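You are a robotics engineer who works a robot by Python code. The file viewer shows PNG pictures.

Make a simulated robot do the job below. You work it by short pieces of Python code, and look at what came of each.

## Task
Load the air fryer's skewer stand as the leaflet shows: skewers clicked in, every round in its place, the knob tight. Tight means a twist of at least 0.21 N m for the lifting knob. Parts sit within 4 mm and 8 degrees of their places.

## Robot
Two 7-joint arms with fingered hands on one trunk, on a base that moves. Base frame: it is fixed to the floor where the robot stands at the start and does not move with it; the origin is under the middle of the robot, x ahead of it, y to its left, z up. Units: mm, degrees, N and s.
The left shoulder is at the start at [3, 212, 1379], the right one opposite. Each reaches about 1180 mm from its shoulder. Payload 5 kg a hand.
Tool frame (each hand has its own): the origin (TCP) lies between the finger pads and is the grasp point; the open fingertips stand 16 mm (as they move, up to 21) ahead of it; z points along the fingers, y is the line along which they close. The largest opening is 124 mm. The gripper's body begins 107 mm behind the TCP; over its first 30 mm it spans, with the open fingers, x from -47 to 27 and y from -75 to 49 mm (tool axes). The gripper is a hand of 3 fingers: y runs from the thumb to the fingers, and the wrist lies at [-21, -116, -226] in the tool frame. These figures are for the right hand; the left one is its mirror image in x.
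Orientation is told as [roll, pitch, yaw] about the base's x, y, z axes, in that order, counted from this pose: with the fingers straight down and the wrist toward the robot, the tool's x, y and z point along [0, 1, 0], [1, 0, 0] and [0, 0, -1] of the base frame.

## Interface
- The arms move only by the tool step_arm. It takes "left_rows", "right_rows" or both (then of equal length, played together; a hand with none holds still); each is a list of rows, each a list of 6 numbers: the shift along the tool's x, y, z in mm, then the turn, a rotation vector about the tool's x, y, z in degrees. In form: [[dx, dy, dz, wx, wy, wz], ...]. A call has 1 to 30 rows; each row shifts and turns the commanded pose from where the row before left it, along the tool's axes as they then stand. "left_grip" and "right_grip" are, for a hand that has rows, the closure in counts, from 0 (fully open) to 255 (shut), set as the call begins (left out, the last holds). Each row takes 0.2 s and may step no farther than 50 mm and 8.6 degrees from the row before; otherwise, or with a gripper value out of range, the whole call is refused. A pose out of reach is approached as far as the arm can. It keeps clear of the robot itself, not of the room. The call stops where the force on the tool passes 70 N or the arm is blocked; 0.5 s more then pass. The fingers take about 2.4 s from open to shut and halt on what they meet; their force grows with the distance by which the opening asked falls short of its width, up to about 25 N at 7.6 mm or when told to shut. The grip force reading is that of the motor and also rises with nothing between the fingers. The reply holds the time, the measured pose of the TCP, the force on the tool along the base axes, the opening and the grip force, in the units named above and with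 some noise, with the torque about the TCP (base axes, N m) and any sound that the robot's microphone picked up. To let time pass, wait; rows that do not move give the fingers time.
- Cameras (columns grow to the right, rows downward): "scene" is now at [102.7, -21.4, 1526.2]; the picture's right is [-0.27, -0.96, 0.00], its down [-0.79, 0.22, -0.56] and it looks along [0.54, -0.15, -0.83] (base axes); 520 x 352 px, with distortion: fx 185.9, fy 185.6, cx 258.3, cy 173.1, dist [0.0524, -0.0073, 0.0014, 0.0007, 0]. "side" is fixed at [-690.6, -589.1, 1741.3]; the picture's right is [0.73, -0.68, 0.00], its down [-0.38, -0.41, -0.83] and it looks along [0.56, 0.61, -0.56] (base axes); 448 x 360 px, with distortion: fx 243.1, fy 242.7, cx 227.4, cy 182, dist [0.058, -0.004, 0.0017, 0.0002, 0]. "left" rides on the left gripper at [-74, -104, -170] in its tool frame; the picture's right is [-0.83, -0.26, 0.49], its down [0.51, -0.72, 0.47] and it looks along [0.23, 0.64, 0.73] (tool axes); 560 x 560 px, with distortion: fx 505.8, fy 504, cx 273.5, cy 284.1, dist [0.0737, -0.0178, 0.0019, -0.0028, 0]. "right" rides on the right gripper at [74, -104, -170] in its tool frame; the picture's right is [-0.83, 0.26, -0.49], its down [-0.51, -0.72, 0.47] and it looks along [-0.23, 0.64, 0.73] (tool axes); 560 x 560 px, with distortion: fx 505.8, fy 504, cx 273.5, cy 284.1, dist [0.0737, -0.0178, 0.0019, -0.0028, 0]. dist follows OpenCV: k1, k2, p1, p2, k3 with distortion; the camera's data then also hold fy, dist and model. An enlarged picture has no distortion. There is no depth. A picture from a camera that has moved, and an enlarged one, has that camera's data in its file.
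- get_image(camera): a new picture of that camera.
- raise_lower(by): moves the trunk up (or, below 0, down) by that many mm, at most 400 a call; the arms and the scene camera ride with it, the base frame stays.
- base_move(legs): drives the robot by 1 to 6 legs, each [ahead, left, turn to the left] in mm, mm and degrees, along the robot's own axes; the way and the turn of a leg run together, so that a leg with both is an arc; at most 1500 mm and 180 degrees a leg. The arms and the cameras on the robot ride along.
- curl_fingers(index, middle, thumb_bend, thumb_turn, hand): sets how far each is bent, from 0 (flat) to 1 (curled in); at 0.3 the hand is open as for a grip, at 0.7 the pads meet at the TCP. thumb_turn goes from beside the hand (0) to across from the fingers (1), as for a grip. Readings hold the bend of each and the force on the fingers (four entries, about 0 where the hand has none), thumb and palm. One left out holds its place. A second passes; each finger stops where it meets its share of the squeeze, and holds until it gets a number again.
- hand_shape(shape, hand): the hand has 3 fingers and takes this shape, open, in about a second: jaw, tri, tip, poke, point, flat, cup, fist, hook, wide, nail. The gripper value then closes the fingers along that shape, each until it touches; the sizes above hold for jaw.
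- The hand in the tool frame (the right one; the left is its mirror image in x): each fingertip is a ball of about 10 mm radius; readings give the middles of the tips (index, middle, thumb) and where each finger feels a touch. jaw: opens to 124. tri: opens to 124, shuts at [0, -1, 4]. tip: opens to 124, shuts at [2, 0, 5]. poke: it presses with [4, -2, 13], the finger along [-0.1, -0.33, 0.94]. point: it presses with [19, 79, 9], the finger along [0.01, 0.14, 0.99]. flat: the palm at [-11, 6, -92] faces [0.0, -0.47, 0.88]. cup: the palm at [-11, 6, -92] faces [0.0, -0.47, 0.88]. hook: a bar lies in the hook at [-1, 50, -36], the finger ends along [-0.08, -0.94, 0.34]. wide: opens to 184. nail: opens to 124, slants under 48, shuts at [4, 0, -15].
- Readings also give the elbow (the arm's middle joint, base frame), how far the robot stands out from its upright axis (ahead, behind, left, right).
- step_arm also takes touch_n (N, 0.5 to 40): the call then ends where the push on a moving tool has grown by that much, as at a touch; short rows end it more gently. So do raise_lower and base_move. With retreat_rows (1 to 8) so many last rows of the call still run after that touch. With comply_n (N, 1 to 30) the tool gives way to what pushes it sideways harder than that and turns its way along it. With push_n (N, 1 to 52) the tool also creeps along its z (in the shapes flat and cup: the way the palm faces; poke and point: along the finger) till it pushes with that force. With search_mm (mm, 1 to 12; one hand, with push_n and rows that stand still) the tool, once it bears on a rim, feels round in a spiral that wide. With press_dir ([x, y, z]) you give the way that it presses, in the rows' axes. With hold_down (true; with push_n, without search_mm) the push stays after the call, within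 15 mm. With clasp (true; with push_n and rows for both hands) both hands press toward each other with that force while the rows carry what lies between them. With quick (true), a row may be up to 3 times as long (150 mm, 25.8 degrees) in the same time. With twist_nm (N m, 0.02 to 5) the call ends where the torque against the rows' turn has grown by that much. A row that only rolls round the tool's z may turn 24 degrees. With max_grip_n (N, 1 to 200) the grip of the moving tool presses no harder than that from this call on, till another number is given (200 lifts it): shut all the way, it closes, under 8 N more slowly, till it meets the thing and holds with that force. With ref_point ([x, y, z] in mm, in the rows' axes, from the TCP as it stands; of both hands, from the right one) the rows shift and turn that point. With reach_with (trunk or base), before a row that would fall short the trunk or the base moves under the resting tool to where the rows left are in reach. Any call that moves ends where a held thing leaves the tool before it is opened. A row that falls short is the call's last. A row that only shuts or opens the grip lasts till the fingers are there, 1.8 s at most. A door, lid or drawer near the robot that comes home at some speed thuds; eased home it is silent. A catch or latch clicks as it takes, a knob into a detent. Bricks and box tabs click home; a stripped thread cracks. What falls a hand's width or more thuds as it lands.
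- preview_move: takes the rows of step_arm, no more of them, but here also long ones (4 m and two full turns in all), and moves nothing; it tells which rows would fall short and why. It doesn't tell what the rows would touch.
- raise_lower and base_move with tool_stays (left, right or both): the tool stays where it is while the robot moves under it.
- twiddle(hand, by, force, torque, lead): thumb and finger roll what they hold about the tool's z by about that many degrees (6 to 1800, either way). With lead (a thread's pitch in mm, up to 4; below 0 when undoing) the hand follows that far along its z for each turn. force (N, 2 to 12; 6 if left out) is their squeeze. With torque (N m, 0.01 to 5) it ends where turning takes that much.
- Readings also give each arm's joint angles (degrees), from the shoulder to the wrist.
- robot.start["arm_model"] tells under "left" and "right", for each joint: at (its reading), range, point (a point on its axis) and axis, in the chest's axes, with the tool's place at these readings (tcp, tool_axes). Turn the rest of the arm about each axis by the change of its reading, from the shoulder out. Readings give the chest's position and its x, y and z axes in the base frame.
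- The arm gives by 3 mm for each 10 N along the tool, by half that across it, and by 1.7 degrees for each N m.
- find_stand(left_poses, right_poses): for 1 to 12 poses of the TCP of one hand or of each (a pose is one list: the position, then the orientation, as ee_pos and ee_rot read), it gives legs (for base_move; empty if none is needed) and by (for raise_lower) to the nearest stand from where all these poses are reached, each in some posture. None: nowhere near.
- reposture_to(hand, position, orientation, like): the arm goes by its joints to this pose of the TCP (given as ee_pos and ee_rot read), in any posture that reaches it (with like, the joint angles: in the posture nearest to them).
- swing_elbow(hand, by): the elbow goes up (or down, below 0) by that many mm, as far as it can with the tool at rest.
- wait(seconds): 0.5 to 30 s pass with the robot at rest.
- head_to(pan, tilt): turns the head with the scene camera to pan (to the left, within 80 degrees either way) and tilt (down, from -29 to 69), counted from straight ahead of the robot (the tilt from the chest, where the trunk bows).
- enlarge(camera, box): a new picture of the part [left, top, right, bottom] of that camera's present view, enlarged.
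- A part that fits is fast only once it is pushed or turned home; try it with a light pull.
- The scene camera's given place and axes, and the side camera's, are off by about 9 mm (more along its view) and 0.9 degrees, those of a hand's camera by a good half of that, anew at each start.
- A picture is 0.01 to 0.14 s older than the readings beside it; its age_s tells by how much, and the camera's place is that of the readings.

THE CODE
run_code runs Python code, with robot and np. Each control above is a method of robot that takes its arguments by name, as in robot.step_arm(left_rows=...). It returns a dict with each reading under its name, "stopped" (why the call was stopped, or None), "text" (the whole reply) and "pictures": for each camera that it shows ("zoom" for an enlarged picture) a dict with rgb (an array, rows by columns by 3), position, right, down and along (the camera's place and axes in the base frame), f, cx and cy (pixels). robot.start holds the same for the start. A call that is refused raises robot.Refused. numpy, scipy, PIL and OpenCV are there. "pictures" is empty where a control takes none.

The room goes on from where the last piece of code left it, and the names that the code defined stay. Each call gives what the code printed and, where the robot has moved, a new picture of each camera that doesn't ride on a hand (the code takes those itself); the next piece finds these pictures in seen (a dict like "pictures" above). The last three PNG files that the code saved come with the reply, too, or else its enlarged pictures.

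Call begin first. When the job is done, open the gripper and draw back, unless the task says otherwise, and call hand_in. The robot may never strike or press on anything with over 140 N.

Request:
begin()

```text
The code runs in /workdir/runs/start0.
t: 0.0
left_ee_pos: [591.5, 106.7, 1041.4]
left_ee_rot: [0.0, 0.0, 0.1]
left_wrist_force: [0.1, 0.5, 0.3]
left_wrist_torque: [0.02, 0.0, 0.0]
left_grip_width: 123.3
left_finger_force: 0.0
left_shape: jaw
left_bend: [0.3, 0.3, 0.3, 0.97]
left_finger forces: [0.1, 0.0, 0.0, 0.0, 0.1, 0.1]
left_fingertips: [[-9.2, 71.9, 3.6], [16.4, 70.6, 5.6], [0.1, -71.8, 2.3]]
left_joint angles: [48.8, 39.1, -49.0, 124.5, 28.7, -95.5, 57.5]
left_elbow: [280.9, 492.0, 1104.1]
right_ee_pos: [543.1, -522.9, 1033.7]
right_ee_rot: [0.0, 0.0, 0.0]
right_wrist_force: [-0.3, 0.3, 1.0]
right_wrist_torque: [0.03, 0.01, -0.04]
right_grip_width: 123.6
right_finger_force: 0.1
right_shape: jaw
right_bend: [0.3, 0.3, 0.3, 0.97]
right_finger forces: [0.0, 0.0, 0.0, 0.1, 0.0, 0.0]
right_fingertips: [[8.8, 71.6, 3.9], [-16.1, 72.5, 4.6], [0.7, -71.9, 2.0]]
right_joint angles: [7.1, 44.6, 19.6, 115.5, 47.3, -84.8, 5.0]
right_elbow: [38.3, -554.9, 1044.1]
trunk travel left (down, up): [-563.0, 0.0]
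robot x, y, heading: [3.9, -1.1, 0.2]
stands out: [687.0, 260.0, 585.0, 643.0]
chest position: [-17.4, 0.8, 1381.0]
chest axes: [[0.9931, 0.0, -0.1172], [0.0, 1.0, 0.0], [0.1172, 0.0, 0.9931]]
head pan, tilt: [-15.8, 55.6]
at 0 s; pictures: scene, side
```

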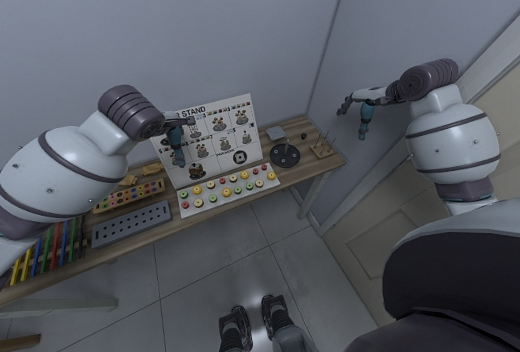

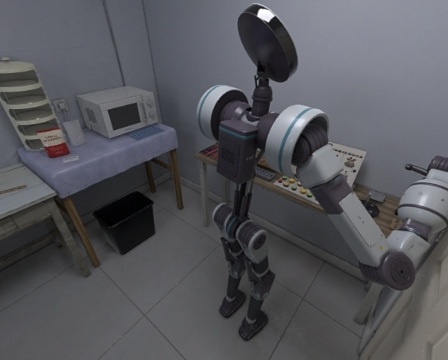

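```python
from PIL import Image
import cv2, json
def save(p,name):
    Image.fromarray(p['rgb']).save(name)
r=robot.enlarge(camera='scene',box=[150,85,280,185])
print(r['text'])
print({k:(v if k!='rgb' else v.shape) for k,v in r['pictures']['zoom'].items()})
save(r['pictures']['zoom'],'a.png')
r=robot.enlarge(camera='scene',box=[170,110,350,230]);save(r['pictures']['zoom'],'b.png')
r=robot.get_image(camera='left');save(r['pictures']['left'],'c.png')
print(robot.start.keys())
print(robot.start['arm_model'])
```

```text
3.56 times; it has an f, cx and cy of its own
{'position': array([ 102.7,  -21.4, 1526.2]), 'right': array([-0.2718, -0.9624,  0.    ]), 'down': array([-0.7943,  0.2243, -0.5646]), 'along': array([ 0.5433, -0.1535, -0.8254]), 'f': 661.0, 'cx': 410.9, 'cy': 310.7, 'age_s': 0.044, 'rgb': (353, 520, 3)}
dict_keys(['stopped', 'text', 't', 'left_ee_pos', 'left_ee_rot', 'left_wrist_force', 'left_wrist_torque', 'left_grip_width', 'left_finger_force', 'left_shape', 'left_bend', 'left_finger forces', 'left_fingertips', 'left_joint angles', 'left_elbow', 'right_ee_pos', 'right_ee_rot', 'right_wrist_force', 'right_wrist_torque', 'right_grip_width', 'right_finger_force', 'right_shape', 'right_bend', 'right_finger forces', 'right_fingertips', 'right_joint angles', 'right_elbow', 'trunk travel left (down, up)', 'robot x, y, heading', 'stands out', 'chest position', 'chest axes', 'head pan, tilt', 'pictures', 'arm_model'])
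{'left': {'at': [48.8, 39.07, -49.01, 124.48, 28.73, -95.45, 57.54], 'range': [[-66.0, 170.0], [-23.0, 147.0], [-147.0, 147.0], [2.0, 144.0], [-164.0, 164.0], [-115.0, 115.0], [-172.0, 172.0]], 'point': [[20.0, 127.9, 0.0], [20.0, 211.7, 0.0], [103.8, 302.2, -73.4], [327.8, 492.2, -238.2], [406.5, 380.3, -187.8], [502.7, 128.1, -56.2], [540.7, 128.1, -96.0]], 'axis': [[0.0, -1.0, 0.0], [0.6587, 0.0, 0.7524], [-0.5841, -0.6303, 0.5114], [-0.1862, -0.5092, -0.8403], [-0.3206, 0.8399, -0.438], [-0.6096, -0.5368, -0.5832], [-0.6912, -0.0001, 0.7226]], 'slides': [False, False, False, False, False, False, False], 'tcp': [644.1, 106.7, -266.6], 'tool_axes': [[-0.0002, 1.0, 0.0], [0.9931, 0.0002, 0.1172], [0.1172, 0.0, -0.9931]]}, 'right': {'at': [7.11, 44.62, 19.63, 115.47, 47.27, -84.83, 4.99], 'range': [[-66.0, 170.0], [-23.0, 147.0], [-147.0, 147.0], [2.0, 144.0], [-164.0, 164.0], [-115.0, 115.0], [-172.0, 172.0]], 'point': [[20.0, -128.0, 0.0], [20.0, -211.7, 0.0], [32.6, -312.6, -101.4], [94.6, -556.4, -325.3], [221.6, -570.7, -255.1], [455.7, -544.8, -68.8], [493.7, -544.8, -108.6]], 'axis': [[0.0, -1.0, 0.0], [-0.9923, 0.0, -0.1237], [0.0881, -0.7024, -0.7063], [-0.4153, -0.6704, 0.6149], [0.7795, 0.0862, 0.6204], [0.0627, -0.9962, 0.0597], [0.691, 0.0002, -0.7229]], 'slides': [False, False, False, False, False, False, False], 'tcp': [597.0, -523.4, -279.2], 'tool_axes': [[0.0002, 1.0, 0.0004], [0.9932, -0.0002, 0.1168], [0.1168, 0.0004, -0.9932]]}}
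at 0 s; pictures: a.png, b.png, c.png
```

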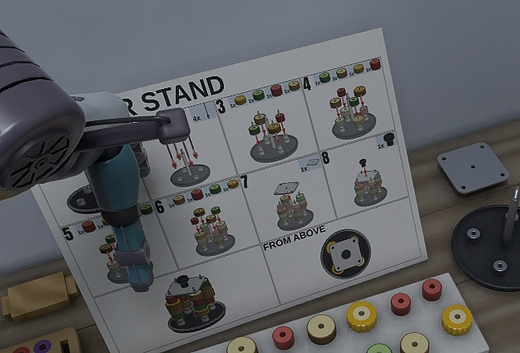

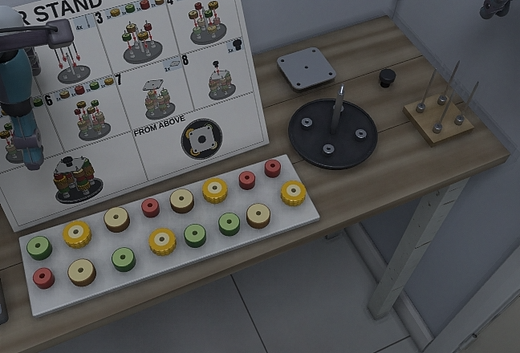

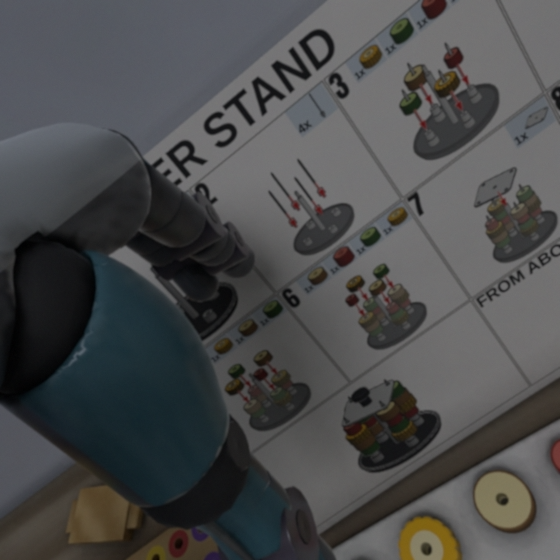

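```python
from scipy.spatial.transform import Rotation as Rot, Slerp
R0=np.array([[0,1,0],[1,0,0],[0,0,-1.]]).T
def rpy2R(r): return Rot.from_euler('xyz',r,degrees=True).as_matrix()@R0
def R2rpy(R): return Rot.from_matrix(R@R0.T).as_euler('xyz',degrees=True)
last=robot.start
def pose(h,r=None):
    r=r or last
    return np.array(r[h+'_ee_pos'],float), rpy2R(r[h+'_ee_rot'])
def mont(ims,name,cols=2,w=None):
    H=max(i.shape[0] for i in ims);W=max(i.shape[1] for i in ims)
    rows=(len(ims)+cols-1)//cols
    M=np.zeros((rows*H,cols*W,3),np.uint8)
    for k,i in enumerate(ims):
        M[(k//cols)*H:(k//cols)*H+i.shape[0],(k%cols)*W:(k%cols)*W+i.shape[1]]=i
    Image.fromarray(M).save(name)
def gam(im,g=0.7,s=1.2):
    return (np.clip((im/255.*s),0,1)**g*255).astype(np.uint8)
def zoom(cam,box):
    return robot.enlarge(camera=cam,box=[int(b) for b in box])['pictures']['zoom']
zs=[zoom('left',b) for b in ([320,0,520,200],[200,80,400,280],[280,180,480,380],[400,80,560,280],[300,340,480,520],[180,280,340,440])]
mont([gam(z['rgb']) for z in zs[:4]],'a.png')
mont([gam(z['rgb']) for z in zs[4:]],'b.png')
p=robot.get_image(camera='left')['pictures']['left'];print({k:v for k,v in p.items() if k!='rgb'})
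p=robot.get_image(camera='right')['pictures']['right'];save(p,'c.png')
print({k:v for k,v in robot.start['pictures']['scene'].items() if k!='rgb'})
```

```text
{'position': array([ 487.8,   34.2, 1210.7]), 'right': array([-0.2626, -0.8298, -0.4925]), 'down': array([-0.7226,  0.5074, -0.4696]), 'along': array([ 0.6395,  0.2325, -0.7327]), 'f': 505.8, 'cx': 273.5, 'cy': 284.1, 'fy': 504.0, 'dist': array([ 0.0737, -0.0178,  0.0019, -0.0028,  0.    ]), 'model': 'radial', 'age_s': 0.054}
{'position': array([ 102.7,  -21.4, 1526.2]), 'right': array([-0.2718, -0.9624,  0.    ]), 'down': array([-0.7943,  0.2243, -0.5646]), 'along': array([ 0.5433, -0.1535, -0.8254]), 'f': 185.9, 'cx': 258.3, 'cy': 173.1, 'fy': 185.6, 'dist': array([ 0.0524, -0.0073,  0.0014,  0.0007,  0.    ]), 'model': 'radial', 'age_s': 0.044}
at 0 s; pictures: a.png, b.png, c.png
```

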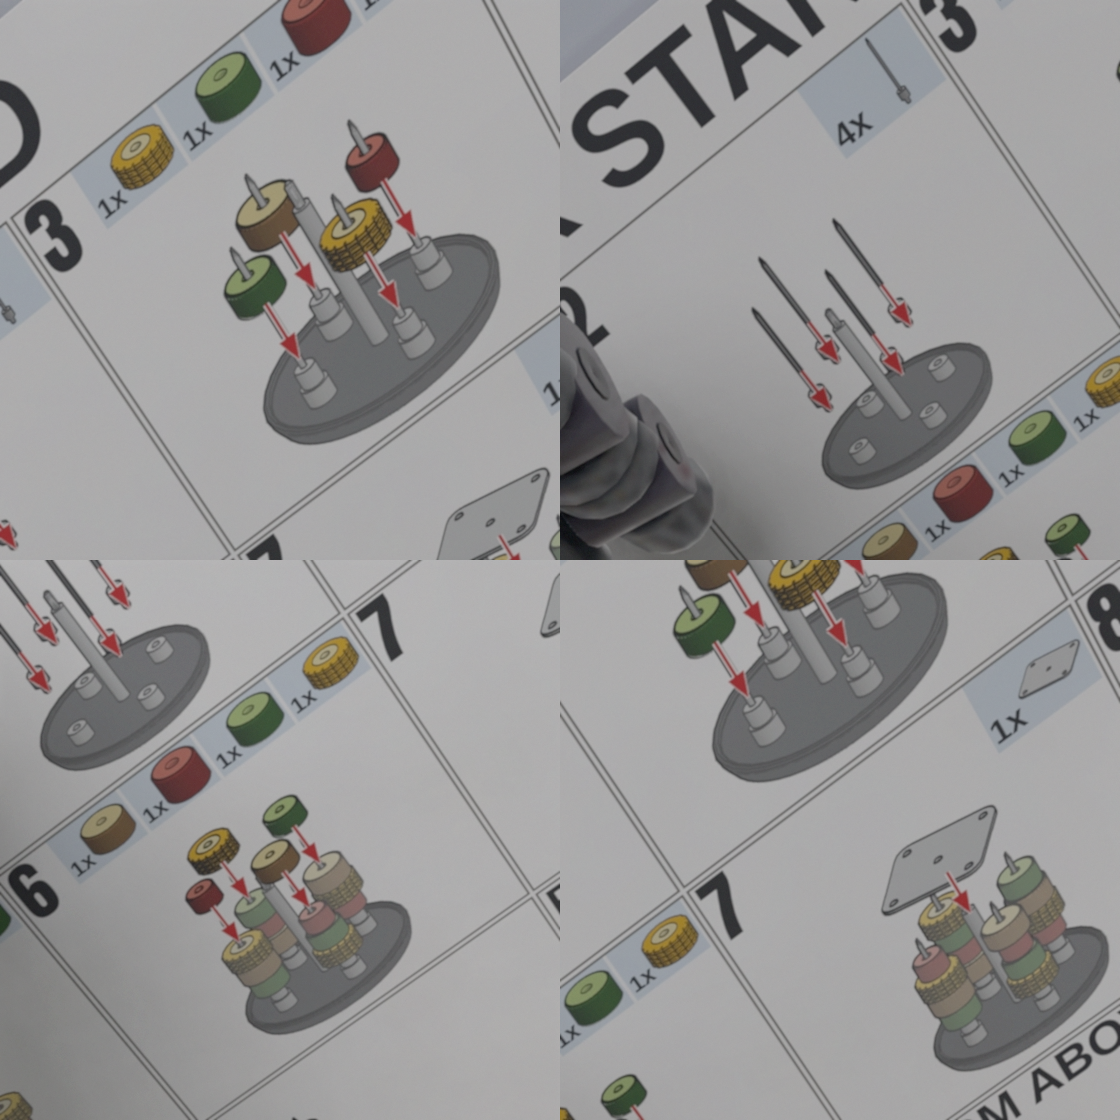

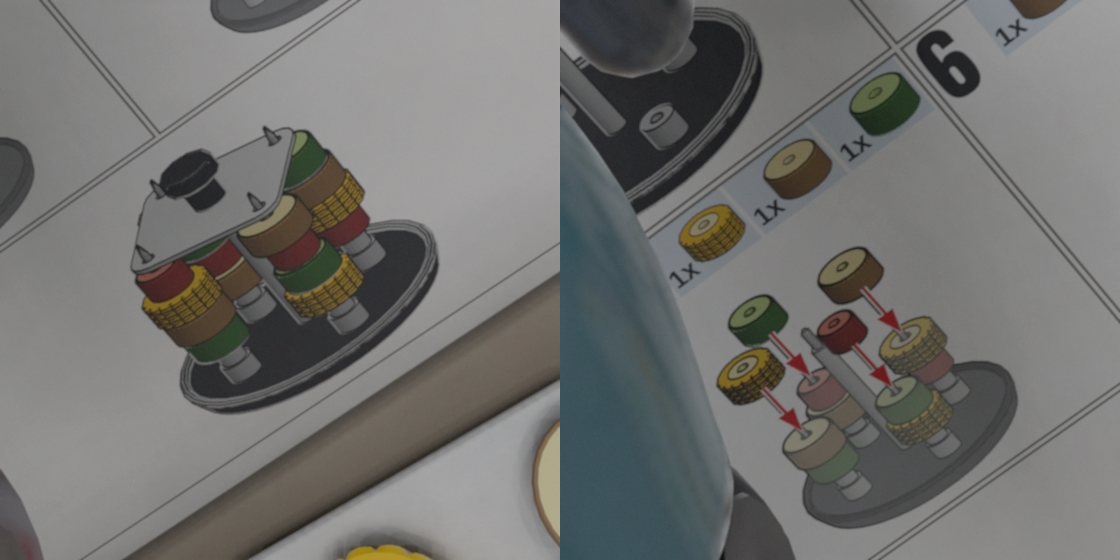

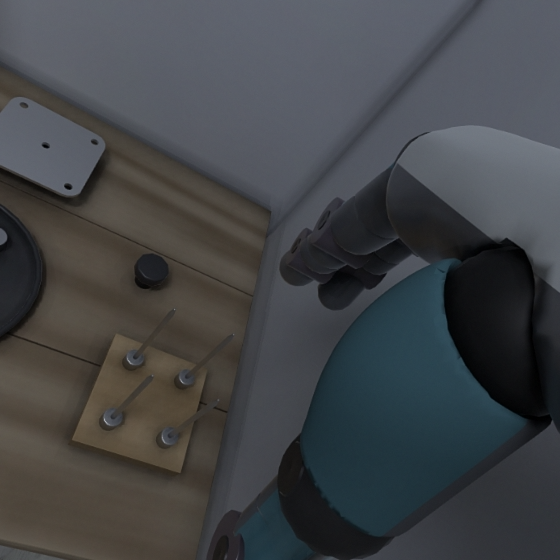

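```python
def ray(p,uv):
    fx=p['f'];fy=p.get('fy',fx)
    K=np.array([[fx,0,p['cx']],[0,fy,p['cy']],[0,0,1.]])
    d=np.array(p.get('dist',np.zeros(5)),float)
    n=cv2.undistortPoints(np.array([[uv]],float),K,d)[0,0]
    v=n[0]*np.array(p['right'])+n[1]*np.array(p['down'])+np.array(p['along'])
    return np.array(p['position'],float),v/np.linalg.norm(v)
def proj(p,X):
    X=np.atleast_2d(np.array(X,float))-p['position']
    c=np.stack([X@p['right'],X@p['down'],X@p['along']],1)
    fx=p['f'];fy=p.get('fy',fx)
    K=np.array([[fx,0,p['cx']],[0,fy,p['cy']],[0,0,1.]])
    d=np.array(p.get('dist',np.zeros(5)),float)
    o=cv2.projectPoints(c,np.zeros(3),np.zeros(3),K,d)[0][:,0]
    return o[0] if len(o)==1 else o
def onz(p,uv,z):
    o,v=ray(p,uv);return o+v*(z-o[2])/v[2]
def tri(*obs):
    A=np.zeros((3,3));b=np.zeros(3);rs=[]
    for p,uv in obs:
        o,v=ray(p,uv);M=np.eye(3)-np.outer(v,v);A+=M;b+=M@o;rs.append((o,M))
    X=np.linalg.solve(A,b)
    return X,[round(float(np.linalg.norm(M@(X-o))),1) for o,M in rs]
def img(c): return robot.get_image(camera=c)['pictures'][c]
np.set_printoptions(precision=1,suppress=True,linewidth=160)
S0=robot.start['pictures']['scene'];L0=img('left');Rr0=img('right')
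zb=zoom('scene',[170,110,350,230])
print('knob',tri((zb,(387,76)),(Rr0,(151,268))))
print('plate',tri((zb,(306,68)),(Rr0,(45,145))))
print('block corner',tri((zb,(434,137)),(Rr0,(73,440))))
print('table corner',tri((zb,(390,16)),(Rr0,(270,208))))
print('potato',tri((zb,(116,217)),(L0,(502,499))))
za=zoom('scene',[150,85,280,185])
print('leaflet 7',tri((za,(245,182)),(L0,(416,205))))
print('leaflet 3',tri((za,(220,107)),(L0,(339,86))))
print('leaflet 6',tri((za,(160,208)),(L0,(292,298))))
```

```text
knob (array([ 733. , -454.9,  810.9]), [8.1, 8.1])
plate (array([ 793.2, -316.5,  812.2]), [7.0, 7.0])
block corner (array([ 562.5, -465.7,  831. ]), [11.5, 11.5])
table corner (array([ 917.7, -544.1,  787.8]), [5.5, 5.5])
potato (array([561. ,  62. , 832.8]), [2.5, 2.5])
leaflet 7 (array([674.5,  12. , 991.8]), [0.4, 0.4])
leaflet 3 (array([ 724.2,   16.8, 1053.1]), [5.0, 5.0])
leaflet 6 (array([687.7, 109. , 963.2]), [4.7, 4.7])
at 0 s; pictures: 015_zoom.png, 016_zoom.png
```

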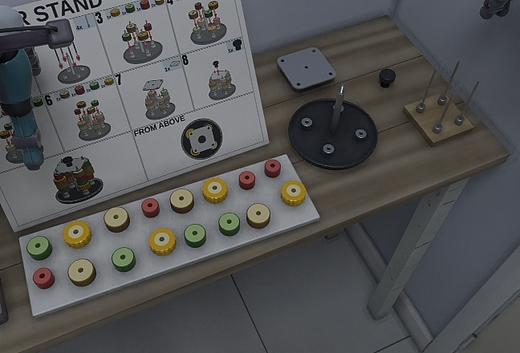

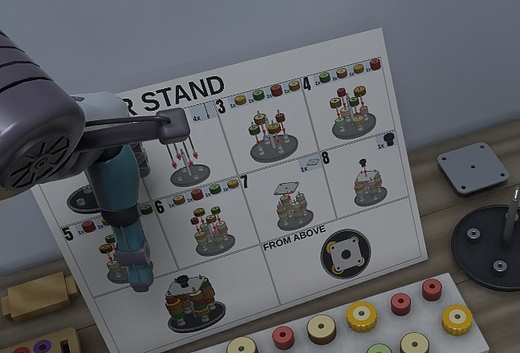

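```python
def upd(r):
    global last
    last=r
    return r
def mkrows(p0,Ra,p1,Rb,step=40,astep=8,n=None):
    p0=np.array(p0,float);p1=np.array(p1,float)
    rv=Rot.from_matrix(Ra.T@Rb).as_rotvec(degrees=True)
    if n is None: n=max(1,int(np.ceil(max(np.linalg.norm(p1-p0)/step,np.linalg.norm(rv)/astep))))
    rows=[];R=Ra.copy();dR=Rot.from_rotvec(rv/n,degrees=True).as_matrix()
    for i in range(n):
        rows.append([float(x) for x in list(R.T@((p1-p0)/n))+list(rv/n)]);R=R@dR
    return rows
def brief(h,r=None):
    r=r or last
    return f"{h} t={r['t']} pos={r[h+'_ee_pos']} rot={r[h+'_ee_rot']} F={r[h+'_wrist_force']} T={r[h+'_wrist_torque']} w={r[h+'_grip_width']} gf={r[h+'_finger_force']} stop={r['stopped']}"
def move(h,p1=None,rot=None,d=None,step=40,astep=8,grip=None,pr=True,pad=0,**kw):
    p0,Ra=pose(h)
    if p1 is None: p1=p0.copy()
    p1=np.array(p1,float)
    if d is not None: p1=p1+np.array(d,float)
    Rb=Ra if rot is None else (rpy2R(rot) if np.ndim(rot)==1 else rot)
    rows=mkrows(p0,Ra,p1,Rb,step,astep)+[[0.]*6]*pad
    while rows:
        a={h+'_rows':rows[:30]};rows=rows[30:]
        if grip is not None:a[h+'_grip']=int(grip)
        r=upd(robot.step_arm(**a,**kw))
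        if r['stopped']:break
    if pr:print(brief(h))
    return r
r=move('left',[545,-10,1050],[0,0,0])
print(r['text'])
L1=img('left');save(L1,'a.png')
```

```text
left t=1.5 pos=[544.3, -9.0, 1049.3] rot=[0.0, 0.0, 0.1] F=[-0.4, 0.0, -0.2] T=[-0.02, 0.0, 0.02] w=123.3 gf=0.0 stop=None
t: 1.5
left_ee_pos: [544.3, -9.0, 1049.3]
left_ee_rot: [0.0, 0.0, 0.1]
left_wrist_force: [-0.4, 0.0, -0.2]
left_wrist_torque: [-0.02, 0.0, 0.02]
left_grip_width: 123.3
left_finger_force: 0.0
left_shape: jaw
left_bend: [0.3, 0.3, 0.3, 0.97]
left_finger forces: [0.0, 0.0, 0.0, 0.1, 0.0, 0.1]
left_fingertips: [[-9.2, 71.9, 3.6], [16.4, 70.6, 5.6], [0.1, -71.8, 2.3]]
left_joint angles: [51.1, 26.1, -56.2, 126.1, 21.5, -106.9, 64.3]
left_elbow: [327.9, 393.1, 1080.5]
right_ee_pos: [542.8, -522.7, 1033.7]
right_ee_rot: [0.0, 0.0, 0.0]
right_wrist_force: [0.1, -0.8, 0.9]
right_wrist_torque: [0.0, 0.05, 0.0]
right_grip_width: 123.7
right_finger_force: 0.0
right_shape: jaw
right_bend: [0.3, 0.3, 0.3, 0.97]
right_finger forces: [0.0, 0.0, 0.0, 0.1, 0.0, 0.0]
right_fingertips: [[8.8, 71.6, 3.9], [-16.1, 72.5, 4.6], [0.7, -71.9, 2.0]]
right_joint angles: [7.0, 44.6, 19.5, 115.4, 47.2, -84.8, 4.9]
right_elbow: [39.8, -557.7, 1047.6]
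left joints allow a turn about the tool's z of: [250.0, -10.0]
trunk travel left (down, up): [-563.0, 0.0]
robot x, y, heading: [3.9, -1.0, 0.2]
stands out: [640.0, 260.0, 484.0, 642.0]
chest position: [-17.2, 0.8, 1381.4]
chest axes: [[0.9935, 0.0, -0.1138], [-0.0001, 1.0, -0.0006], [0.1138, 0.0006, 0.9935]]
head pan, tilt: [-15.8, 55.6]
at 2 s; pictures: scene, side, a.png
```

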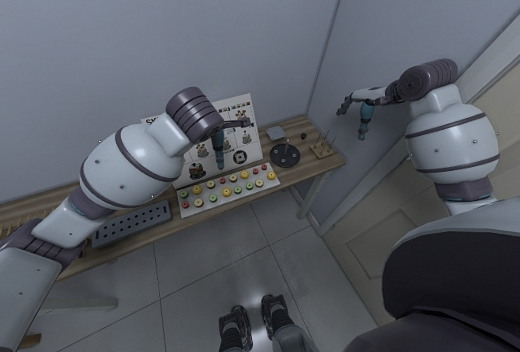

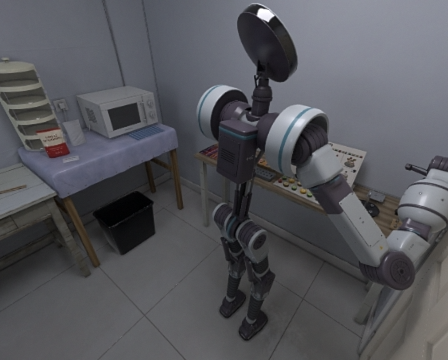

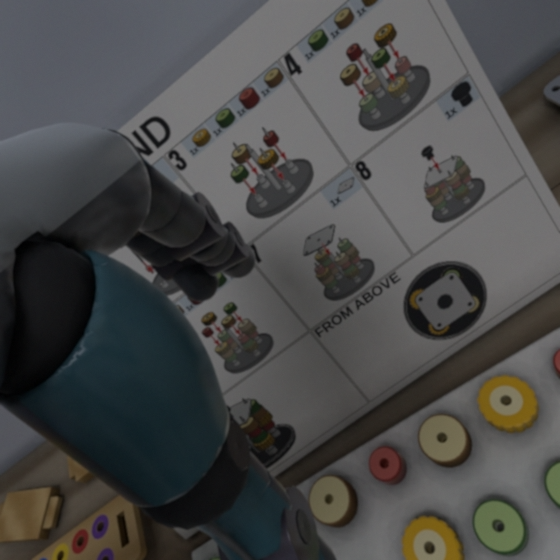

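```python
zs=[zoom('left',b) for b in ([290,0,440,150],[370,70,530,230],[385,240,505,360],[170,70,330,230])]
mont([gam(z['rgb']) for z in zs],'a.png')
move('left',[560,260,1060],[0,0,0])
L2=img('left');save(L2,'b.png')
```

```text
left t=3.5 pos=[561.8, 258.2, 1060.4] rot=[-0.1, 0.0, 0.0] F=[0.7, 0.0, 0.1] T=[0.0, 0.0, 0.0] w=123.3 gf=0.1 stop=None
at 3 s; pictures: scene, side, a.png, b.png
```

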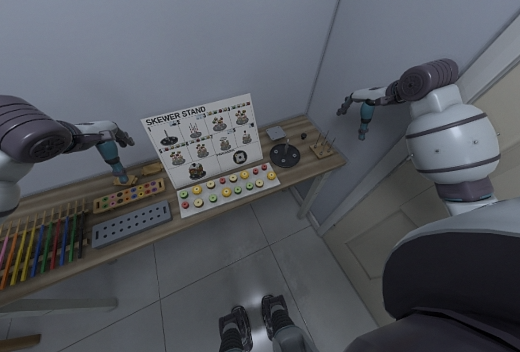

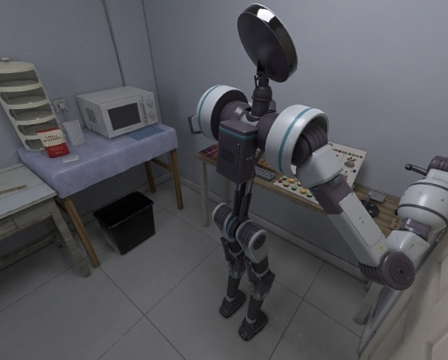

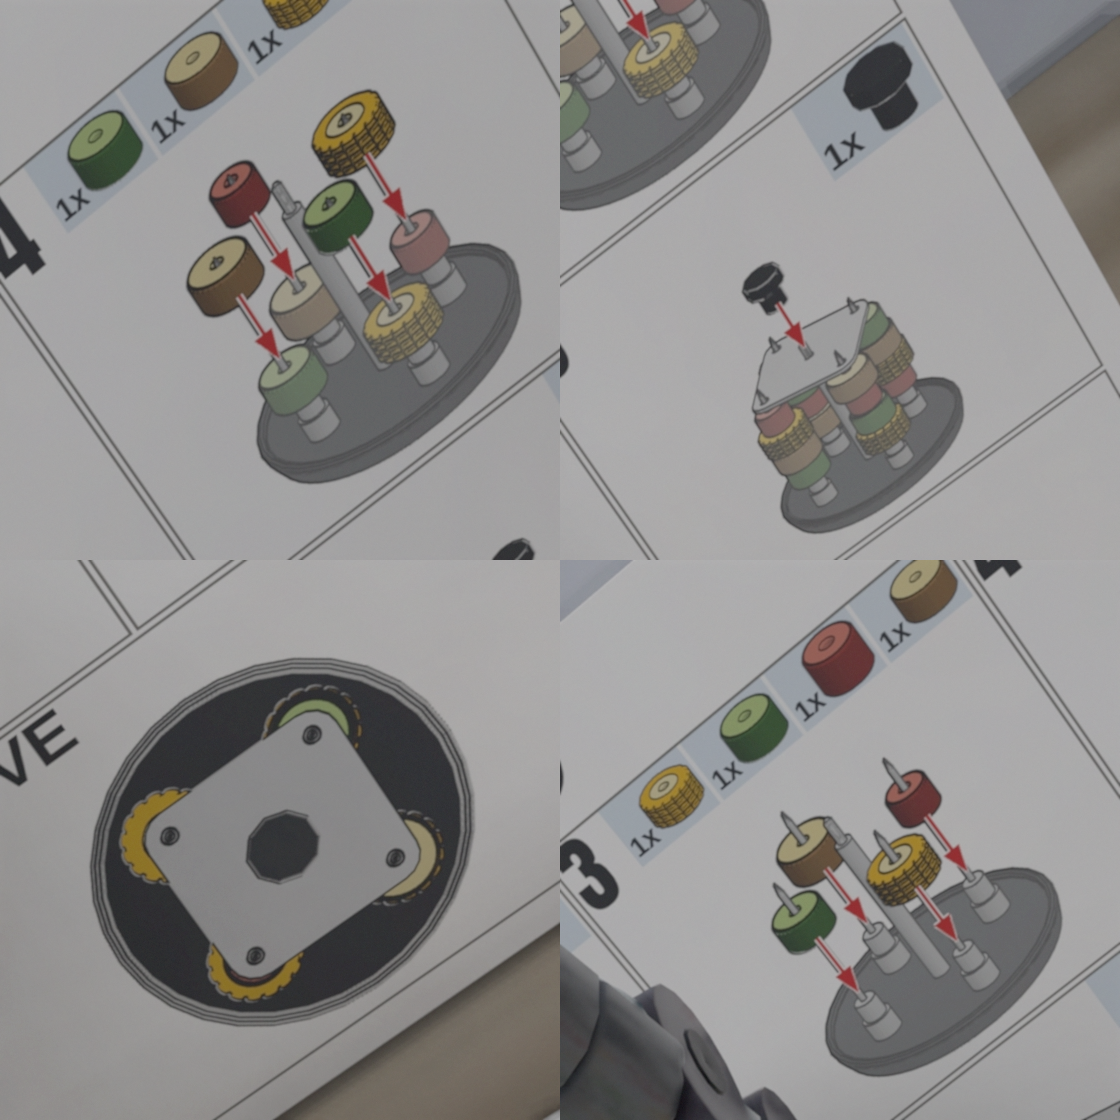

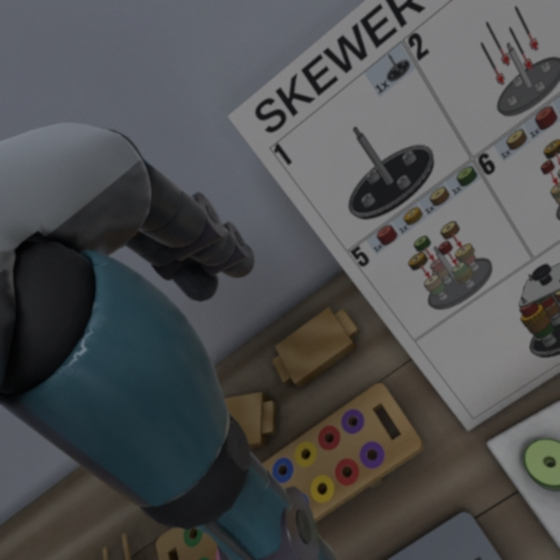

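```python
zs=[zoom('left',b) for b in ([320,100,460,240],[365,170,515,320])]
mont([gam(z['rgb']) for z in zs],'a.png')
S1=img('scene')
z1=zoom('scene',[258,118,348,178]);z2=zoom('scene',[172,160,287,222])
Image.fromarray(np.vstack([cv2.resize(gam(z['rgb']),None,fx=2,fy=2,interpolation=cv2.INTER_CUBIC) for z in (z1,z2)])).save('b.png')
zs=[zoom('right',b) for b in ([60,290,250,480],[110,230,200,320],[0,80,130,210],[90,370,190,470])]
mont([gam(z['rgb']) for z in zs],'c.png')
```

```text
at 3 s; pictures: a.png, b.png, c.png
```

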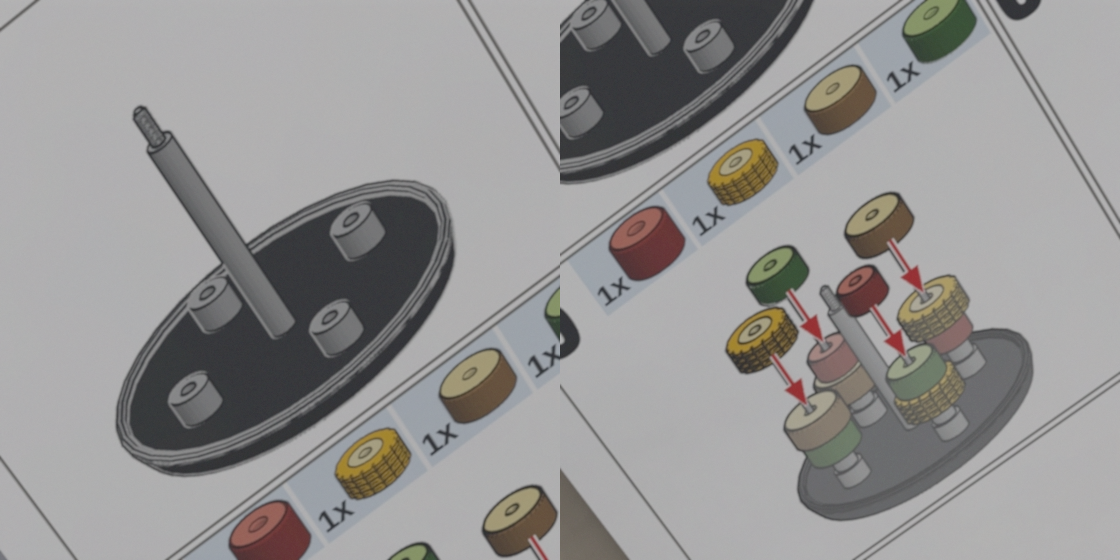

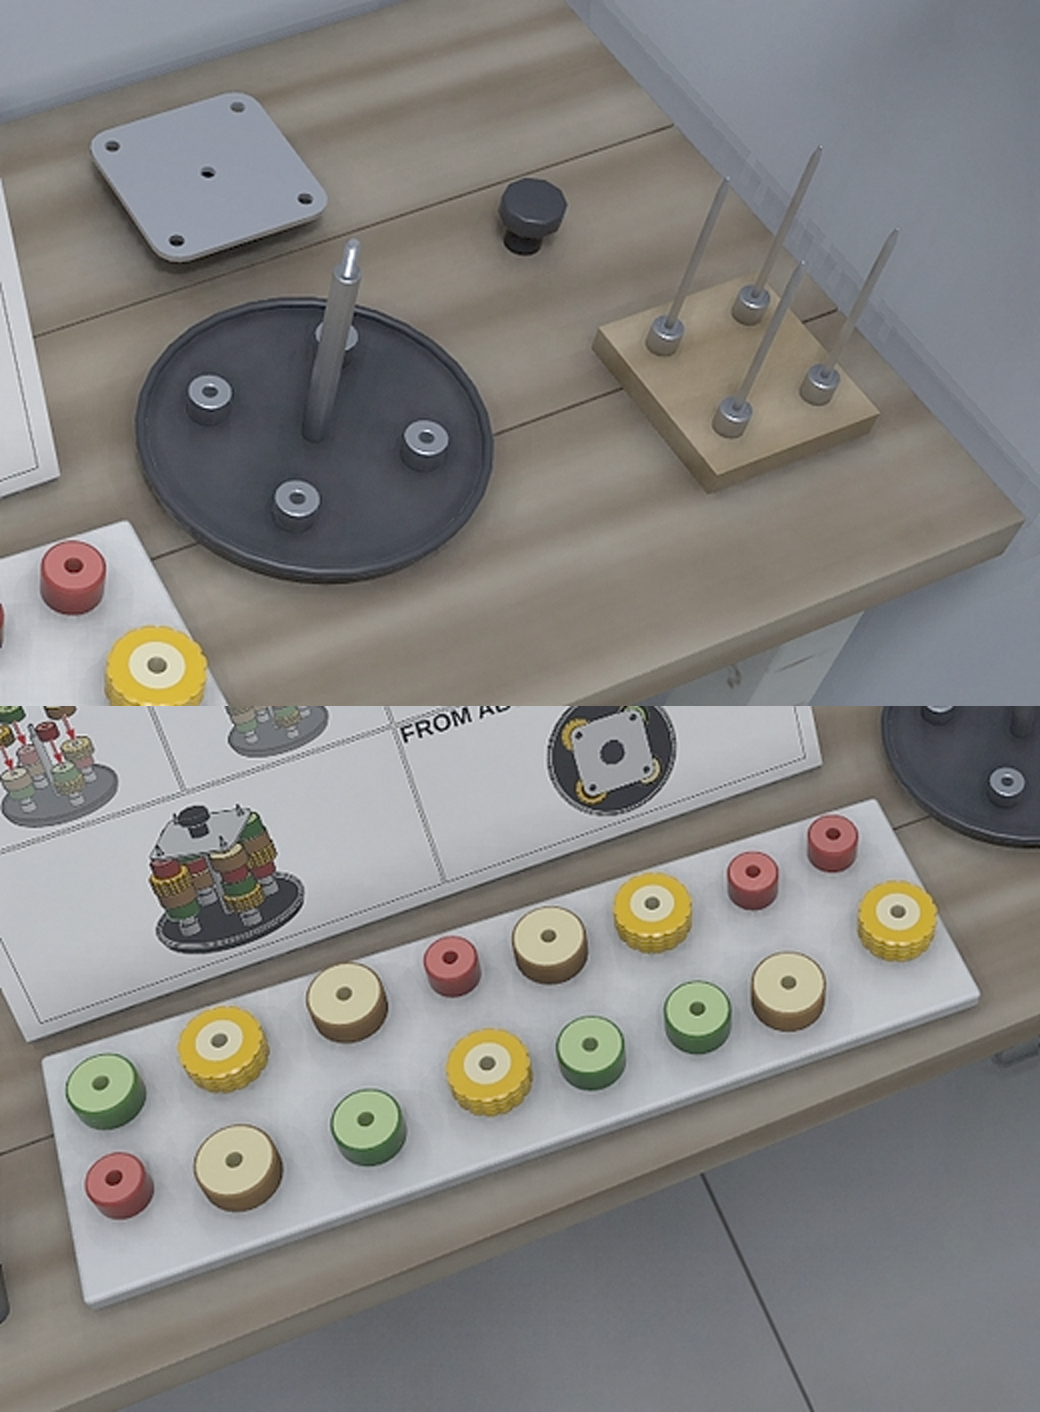

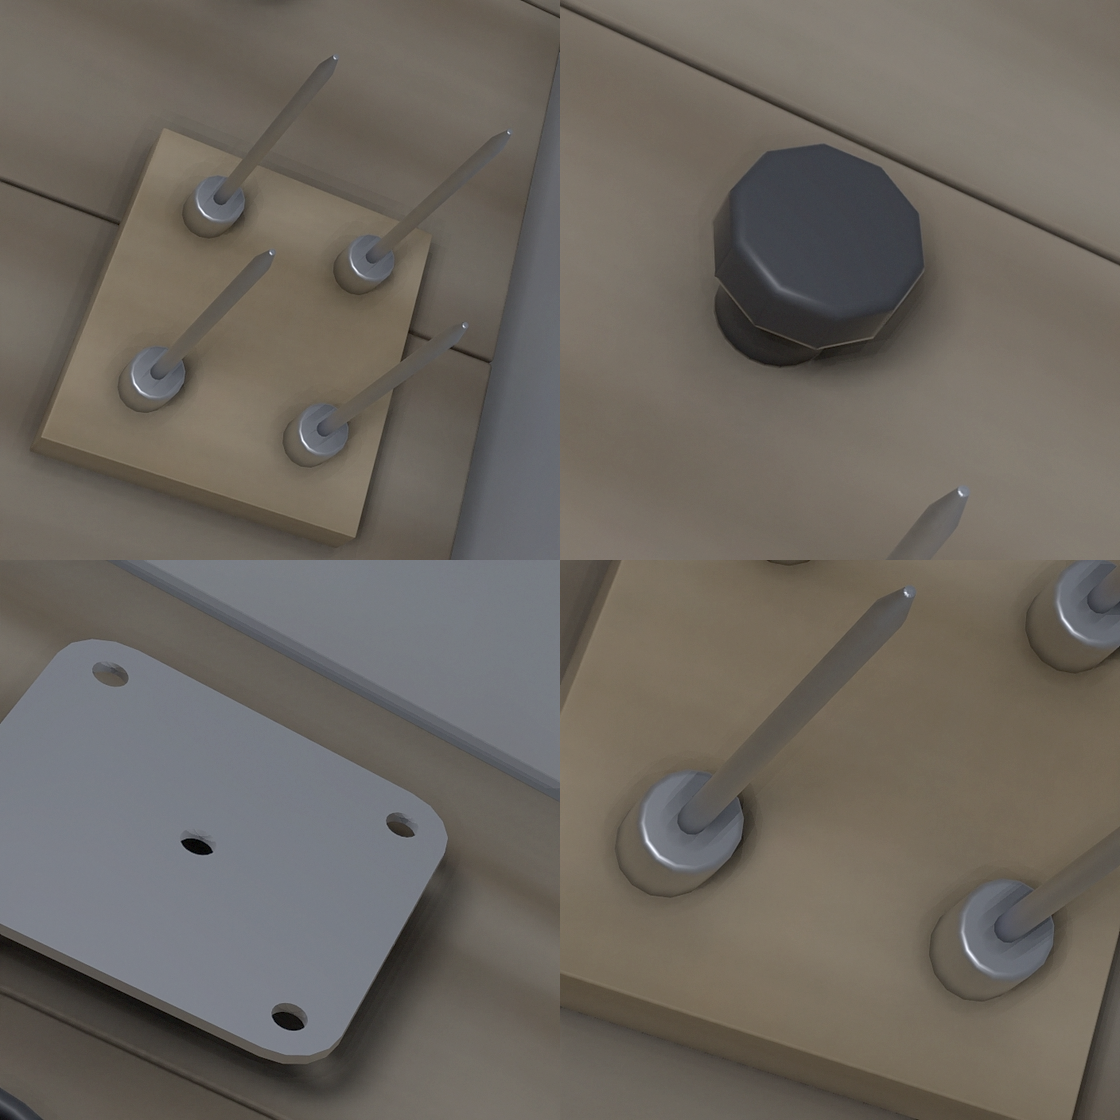

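```python
def b1(u,v): return (u/2,v/2)
def b2(u,v): return (u/2,(v-706)/2)
print(z1['rgb'].shape,z2['rgb'].shape)
for n,uv,z in [('sockL',(209,391),820),('sockN',(297,498),820),('sockR',(426,438),820),('sockF',(336,336),820),('post',(316,432),805),('plate',(208,172),815),('knob',(532,205),828),('tabcorner',(1022,520),800)]:
    print(n,onz(z1,b1(*uv),z))
for uv in [(100,1083),(219,1041),(344,994),(450,957),(548,936),(652,903),(753,873),(833,835),(114,1178),(234,1160),(365,1119),(487,1063),(590,1044),(697,1009),(788,983),(897,912)]:
    print(onz(z2,b2(*uv),830))
for uv in [(1030,0),(821,765+0),(28,1040)]: print('leaf',onz(z2,b2(*uv),800))
zz=zoom('scene',[260,100,440,340]);save(zz,'a.png')
for uv in [(320,232),(375,325),(300,205)]: print('floor',onz(S1,uv,0))
```

```text
(353, 520, 3) (353, 520, 3)
sockL [ 671.  -273.3  820. ]
sockN [ 606.  -289.5  820. ]
sockR [ 621.4 -352.8  820. ]
sockF [ 685.9 -336.8  820. ]
post [ 648.5 -315.5  805. ]
plate [ 802.4 -318.1  815. ]
knob [ 729.7 -446.6  828. ]
tabcorner [ 526.1 -586.9  800. ]
[545.9 179.8 830. ]
[553.4 124.7 830. ]
[563.3  64.7 830. ]
[570.2  12.4 830. ]
[569.3 -35.9 830. ]
[574.4 -89.4 830. ]
[ 578.4 -142.5  830. ]
[ 590.1 -188.1  830. ]
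[495.2 176.4 830. ]
[489.5 123.9 830. ]
[494.   64.3 830. ]
[507.5   5.5 830. ]
[504.4 -42.9 830. ]
[509.2 -96.  830. ]
[ 511.3 -141.6  830. ]
[ 536.2 -204.8  830. ]
leaf [1375.9 -593.9  800. ]
leaf [ 658.6 -202.7  800. ]
leaf [598.9 221.2 800. ]
floor [ 415.3 -628.4    0. ]
floor [-185.9 -690.1    0. ]
floor [ 677.  -567.4    0. ]
at 3 s; pictures: a.png
```

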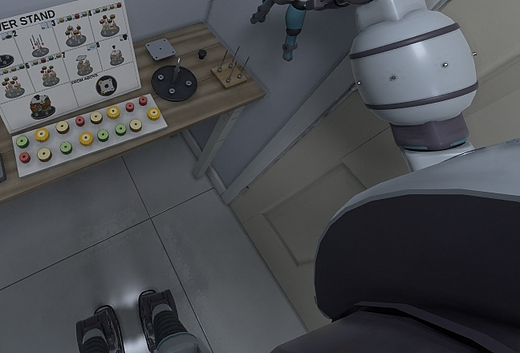

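```python
for uv in [(225,203),(305,330),(190,150)]: print('floor',onz(zz,uv,0))
p0,Ra=pose('right')
rows=mkrows(p0,Ra,[560,-400,1040],rpy2R([0,0,0]))
print(robot.preview_move(right_rows=rows)['text'])
r=move('right',[560,-400,1040],[0,0,0]);print(r['right_elbow'],r['stands out'])
Rr1=img('right');save(Rr1,'a.png')
```

```text
floor [ 391.8 -609.7    0. ]
floor [-191.8 -699.     0. ]
floor [ 735.2 -548.3    0. ]
every row is in reach
right fingertips at the last pose, as now bent (base frame): [[631.0, -390.0, 1036.0], [632.0, -415.0, 1035.0], [488.0, -399.0, 1038.0]]
right t=4.7 pos=[559.8, -399.7, 1039.9] rot=[-0.1, 0.1, 0.0] F=[0.0, -0.6, 0.3] T=[-0.01, -0.01, 0.02] w=123.7 gf=0.1 stop=None
[87.6, -530.4, 1031.0] [658.0, 260.0, 704.0, 620.0]
at 5 s; pictures: scene, side, a.png
```

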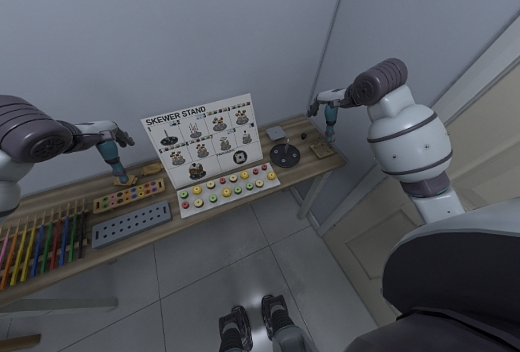

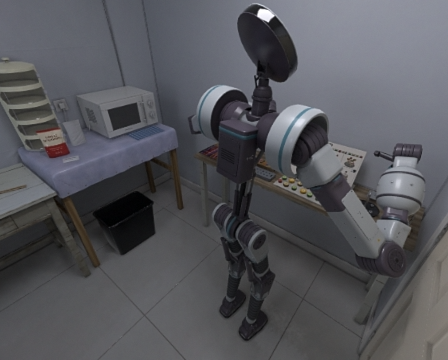

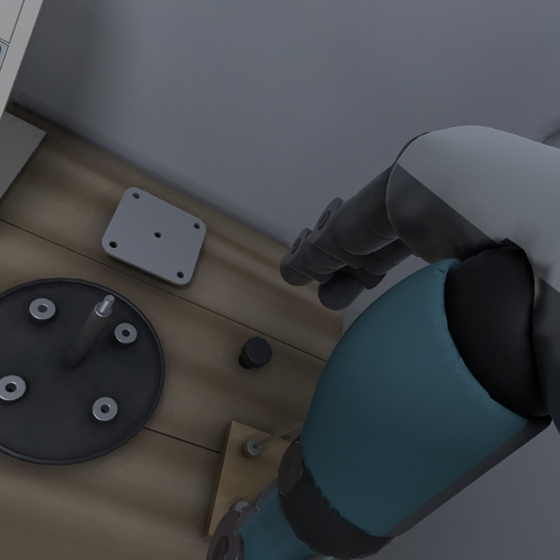

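```python
SD=img('side')
print('purple table leg',onz(SD,(180,208),0),'bin',onz(SD,(150,232),0), 'table left leg',onz(SD,(206,228),0))
r=upd(robot.base_move(legs=[[0,150,0]],tool_stays='right'));print(r['text'])
```

```text
purple table leg [ 332.2 1276.3    0. ] bin [ -81.5 1172.2    0. ] table left leg [348.5 840.9  -0. ]
t: 8.4
left_ee_pos: [563.3, 406.0, 1061.1]
left_ee_rot: [0.0, 0.0, 0.1]
left_wrist_force: [-0.1, -0.1, 0.3]
left_wrist_torque: [0.0, 0.02, 0.02]
left_grip_width: 123.3
left_finger_force: 0.0
left_shape: jaw
left_bend: [0.3, 0.3, 0.3, 0.97]
left_finger forces: [0.0, 0.0, 0.0, 0.0, 0.1, 0.0]
left_fingertips: [[-9.2, 71.9, 3.6], [16.4, 70.6, 5.6], [0.1, -71.8, 2.3]]
left_joint angles: [40.7, 59.2, -38.0, 129.4, 40.6, -83.5, 52.6]
left_elbow: [174.8, 762.2, 1176.9]
right_ee_pos: [560.9, -402.1, 1039.4]
right_ee_rot: [0.0, 0.0, 0.0]
right_wrist_force: [0.2, 0.0, 0.3]
right_wrist_torque: [0.01, -0.03, 0.02]
right_grip_width: 123.7
right_finger_force: 0.1
right_shape: jaw
right_bend: [0.3, 0.3, 0.3, 0.97]
right_finger forces: [0.1, 0.0, 0.0, 0.0, 0.0, 0.1]
right_fingertips: [[8.8, 71.6, 3.9], [-16.1, 72.5, 4.6], [0.7, -71.9, 2.0]]
right_joint angles: [9.6, 46.0, 19.1, 110.9, 48.6, -84.0, 2.6]
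right_elbow: [51.9, -416.6, 1058.1]
trunk travel left (down, up): [-564.0, -1.0]
robot x, y, heading: [0.4, 150.9, -0.1]
stands out: [658.0, 260.0, 705.0, 659.0]
chest position: [-17.0, 147.5, 1381.2]
chest axes: [[0.9935, -0.0005, -0.1135], [0.0005, 1.0, 0.0001], [0.1135, -0.0002, 0.9935]]
head pan, tilt: [-15.8, 55.6]
at 8 s; pictures: scene, side
```

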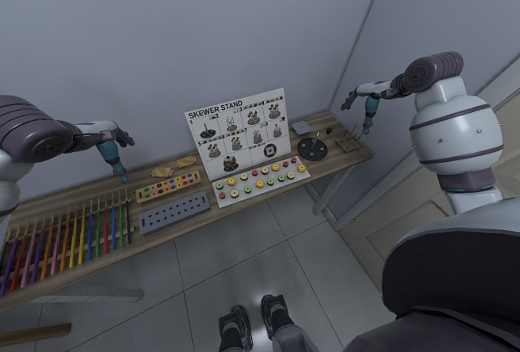

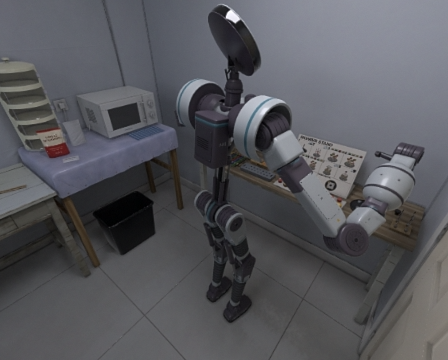

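```python
def prev(h,p1,rot,pr=True):
    p0,Ra=pose(h)
    rows=mkrows(p0,Ra,p1,rpy2R(rot) if np.ndim(rot)==1 else rot,step=100,astep=20)
    t=robot.preview_move(**{h+'_rows':rows})['text']
    if pr: print(p1,rot,t.split('\n')[0][:300] if 'every row' in t else t)
    return t
for yaw in (-80,-45,0,45,90,110,135):
    prev('right',[640,-320,980],[0,0,yaw])
    prev('right',[640,-320,850],[0,0,yaw])
for yaw in (-45,0,45,90):
    prev('right',[520,180,830],[0,0,yaw])
```

```text
[640, -320, 980] [0, 0, -80] every row is in reach
[640, -320, 850] [0, 0, -80] every row is in reach
[640, -320, 980] [0, 0, -45] every row is in reach
[640, -320, 850] [0, 0, -45] every row is in reach
[640, -320, 980] [0, 0, 0] every row is in reach
[640, -320, 850] [0, 0, 0] every row is in reach
[640, -320, 980] [0, 0, 45] every row is in reach
[640, -320, 850] [0, 0, 45] every row is in reach
[640, -320, 980] [0, 0, 90] every row is in reach
[640, -320, 850] [0, 0, 90] every row is in reach
[640, -320, 980] [0, 0, 110] every row is in reach
[640, -320, 850] [0, 0, 110] every row is in reach
[640, -320, 980] [0, 0, 135] every row is in reach
[640, -320, 850] [0, 0, 135] every row is in reach
[520, 180, 830] [0, 0, -45] every row is in reach
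[520, 180, 830] [0, 0, 0] every row is in reach
[520, 180, 830] [0, 0, 45] every row is in reach
[520, 180, 830] [0, 0, 90] every row is in reach
at 8 s; pictures: scene, side
```

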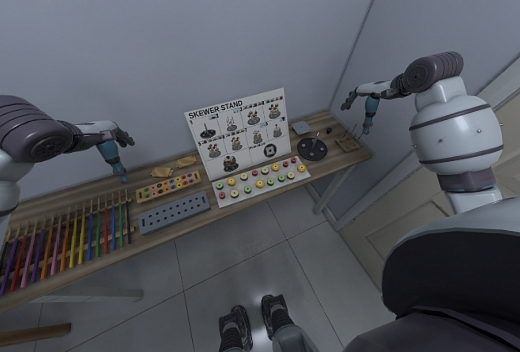

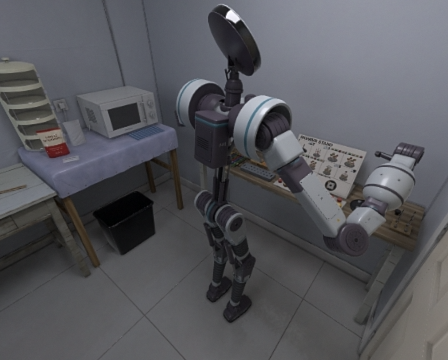

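```python
def grip(h,g,n=1,**kw):
    r=upd(robot.step_arm(**{h+'_rows':[[0.]*6]*n,h+'_grip':int(g)},**kw));return r
ims=[]
for sh,g in (('jaw',170),('jaw',255),('tip',255),('tri',255)):
    upd(robot.hand_shape(shape=sh,hand='right'))
    r=grip('right',g)
    print(sh,g,r['right_grip_width'],r['right_fingertips'],r['right_bend'],r['right_finger_force'])
    ims.append(gam(img('right')['rgb']))
mont(ims,'a.png')
upd(robot.hand_shape(shape='jaw',hand='right'));r=grip('right',200);print(r['right_grip_width'],r['right_fingertips'])
```

```text
jaw 170 41.0 [[9.0, 29.4, 4.7], [-15.3, 30.2, 4.8], [-0.5, -31.5, 3.8]] [0.57, 0.57, 0.56, 1.0] 0.0
jaw 255 0.3 [[8.3, 6.5, 6.2], [-14.5, 5.2, 4.1], [0.2, -9.2, 2.9]] [0.7, 0.71, 0.7, 1.0] 18.6
tip 255 0.2 [[3.7, 5.1, 5.3], [-11.8, -4.2, -57.9], [0.5, -9.2, 4.2]] [0.69, 0.94, 0.7, 1.0] 25.0
tri 255 0.0 [[12.4, 3.7, 4.8], [-12.5, 2.9, 3.7], [0.7, -8.1, 2.9]] [0.71, 0.71, 0.71, 1.0] 24.3
25.8 [[8.8, 23.2, 5.5], [-15.0, 22.8, 5.0], [-0.5, -23.7, 3.9]]
at 30 s; pictures: scene, side, a.png
```

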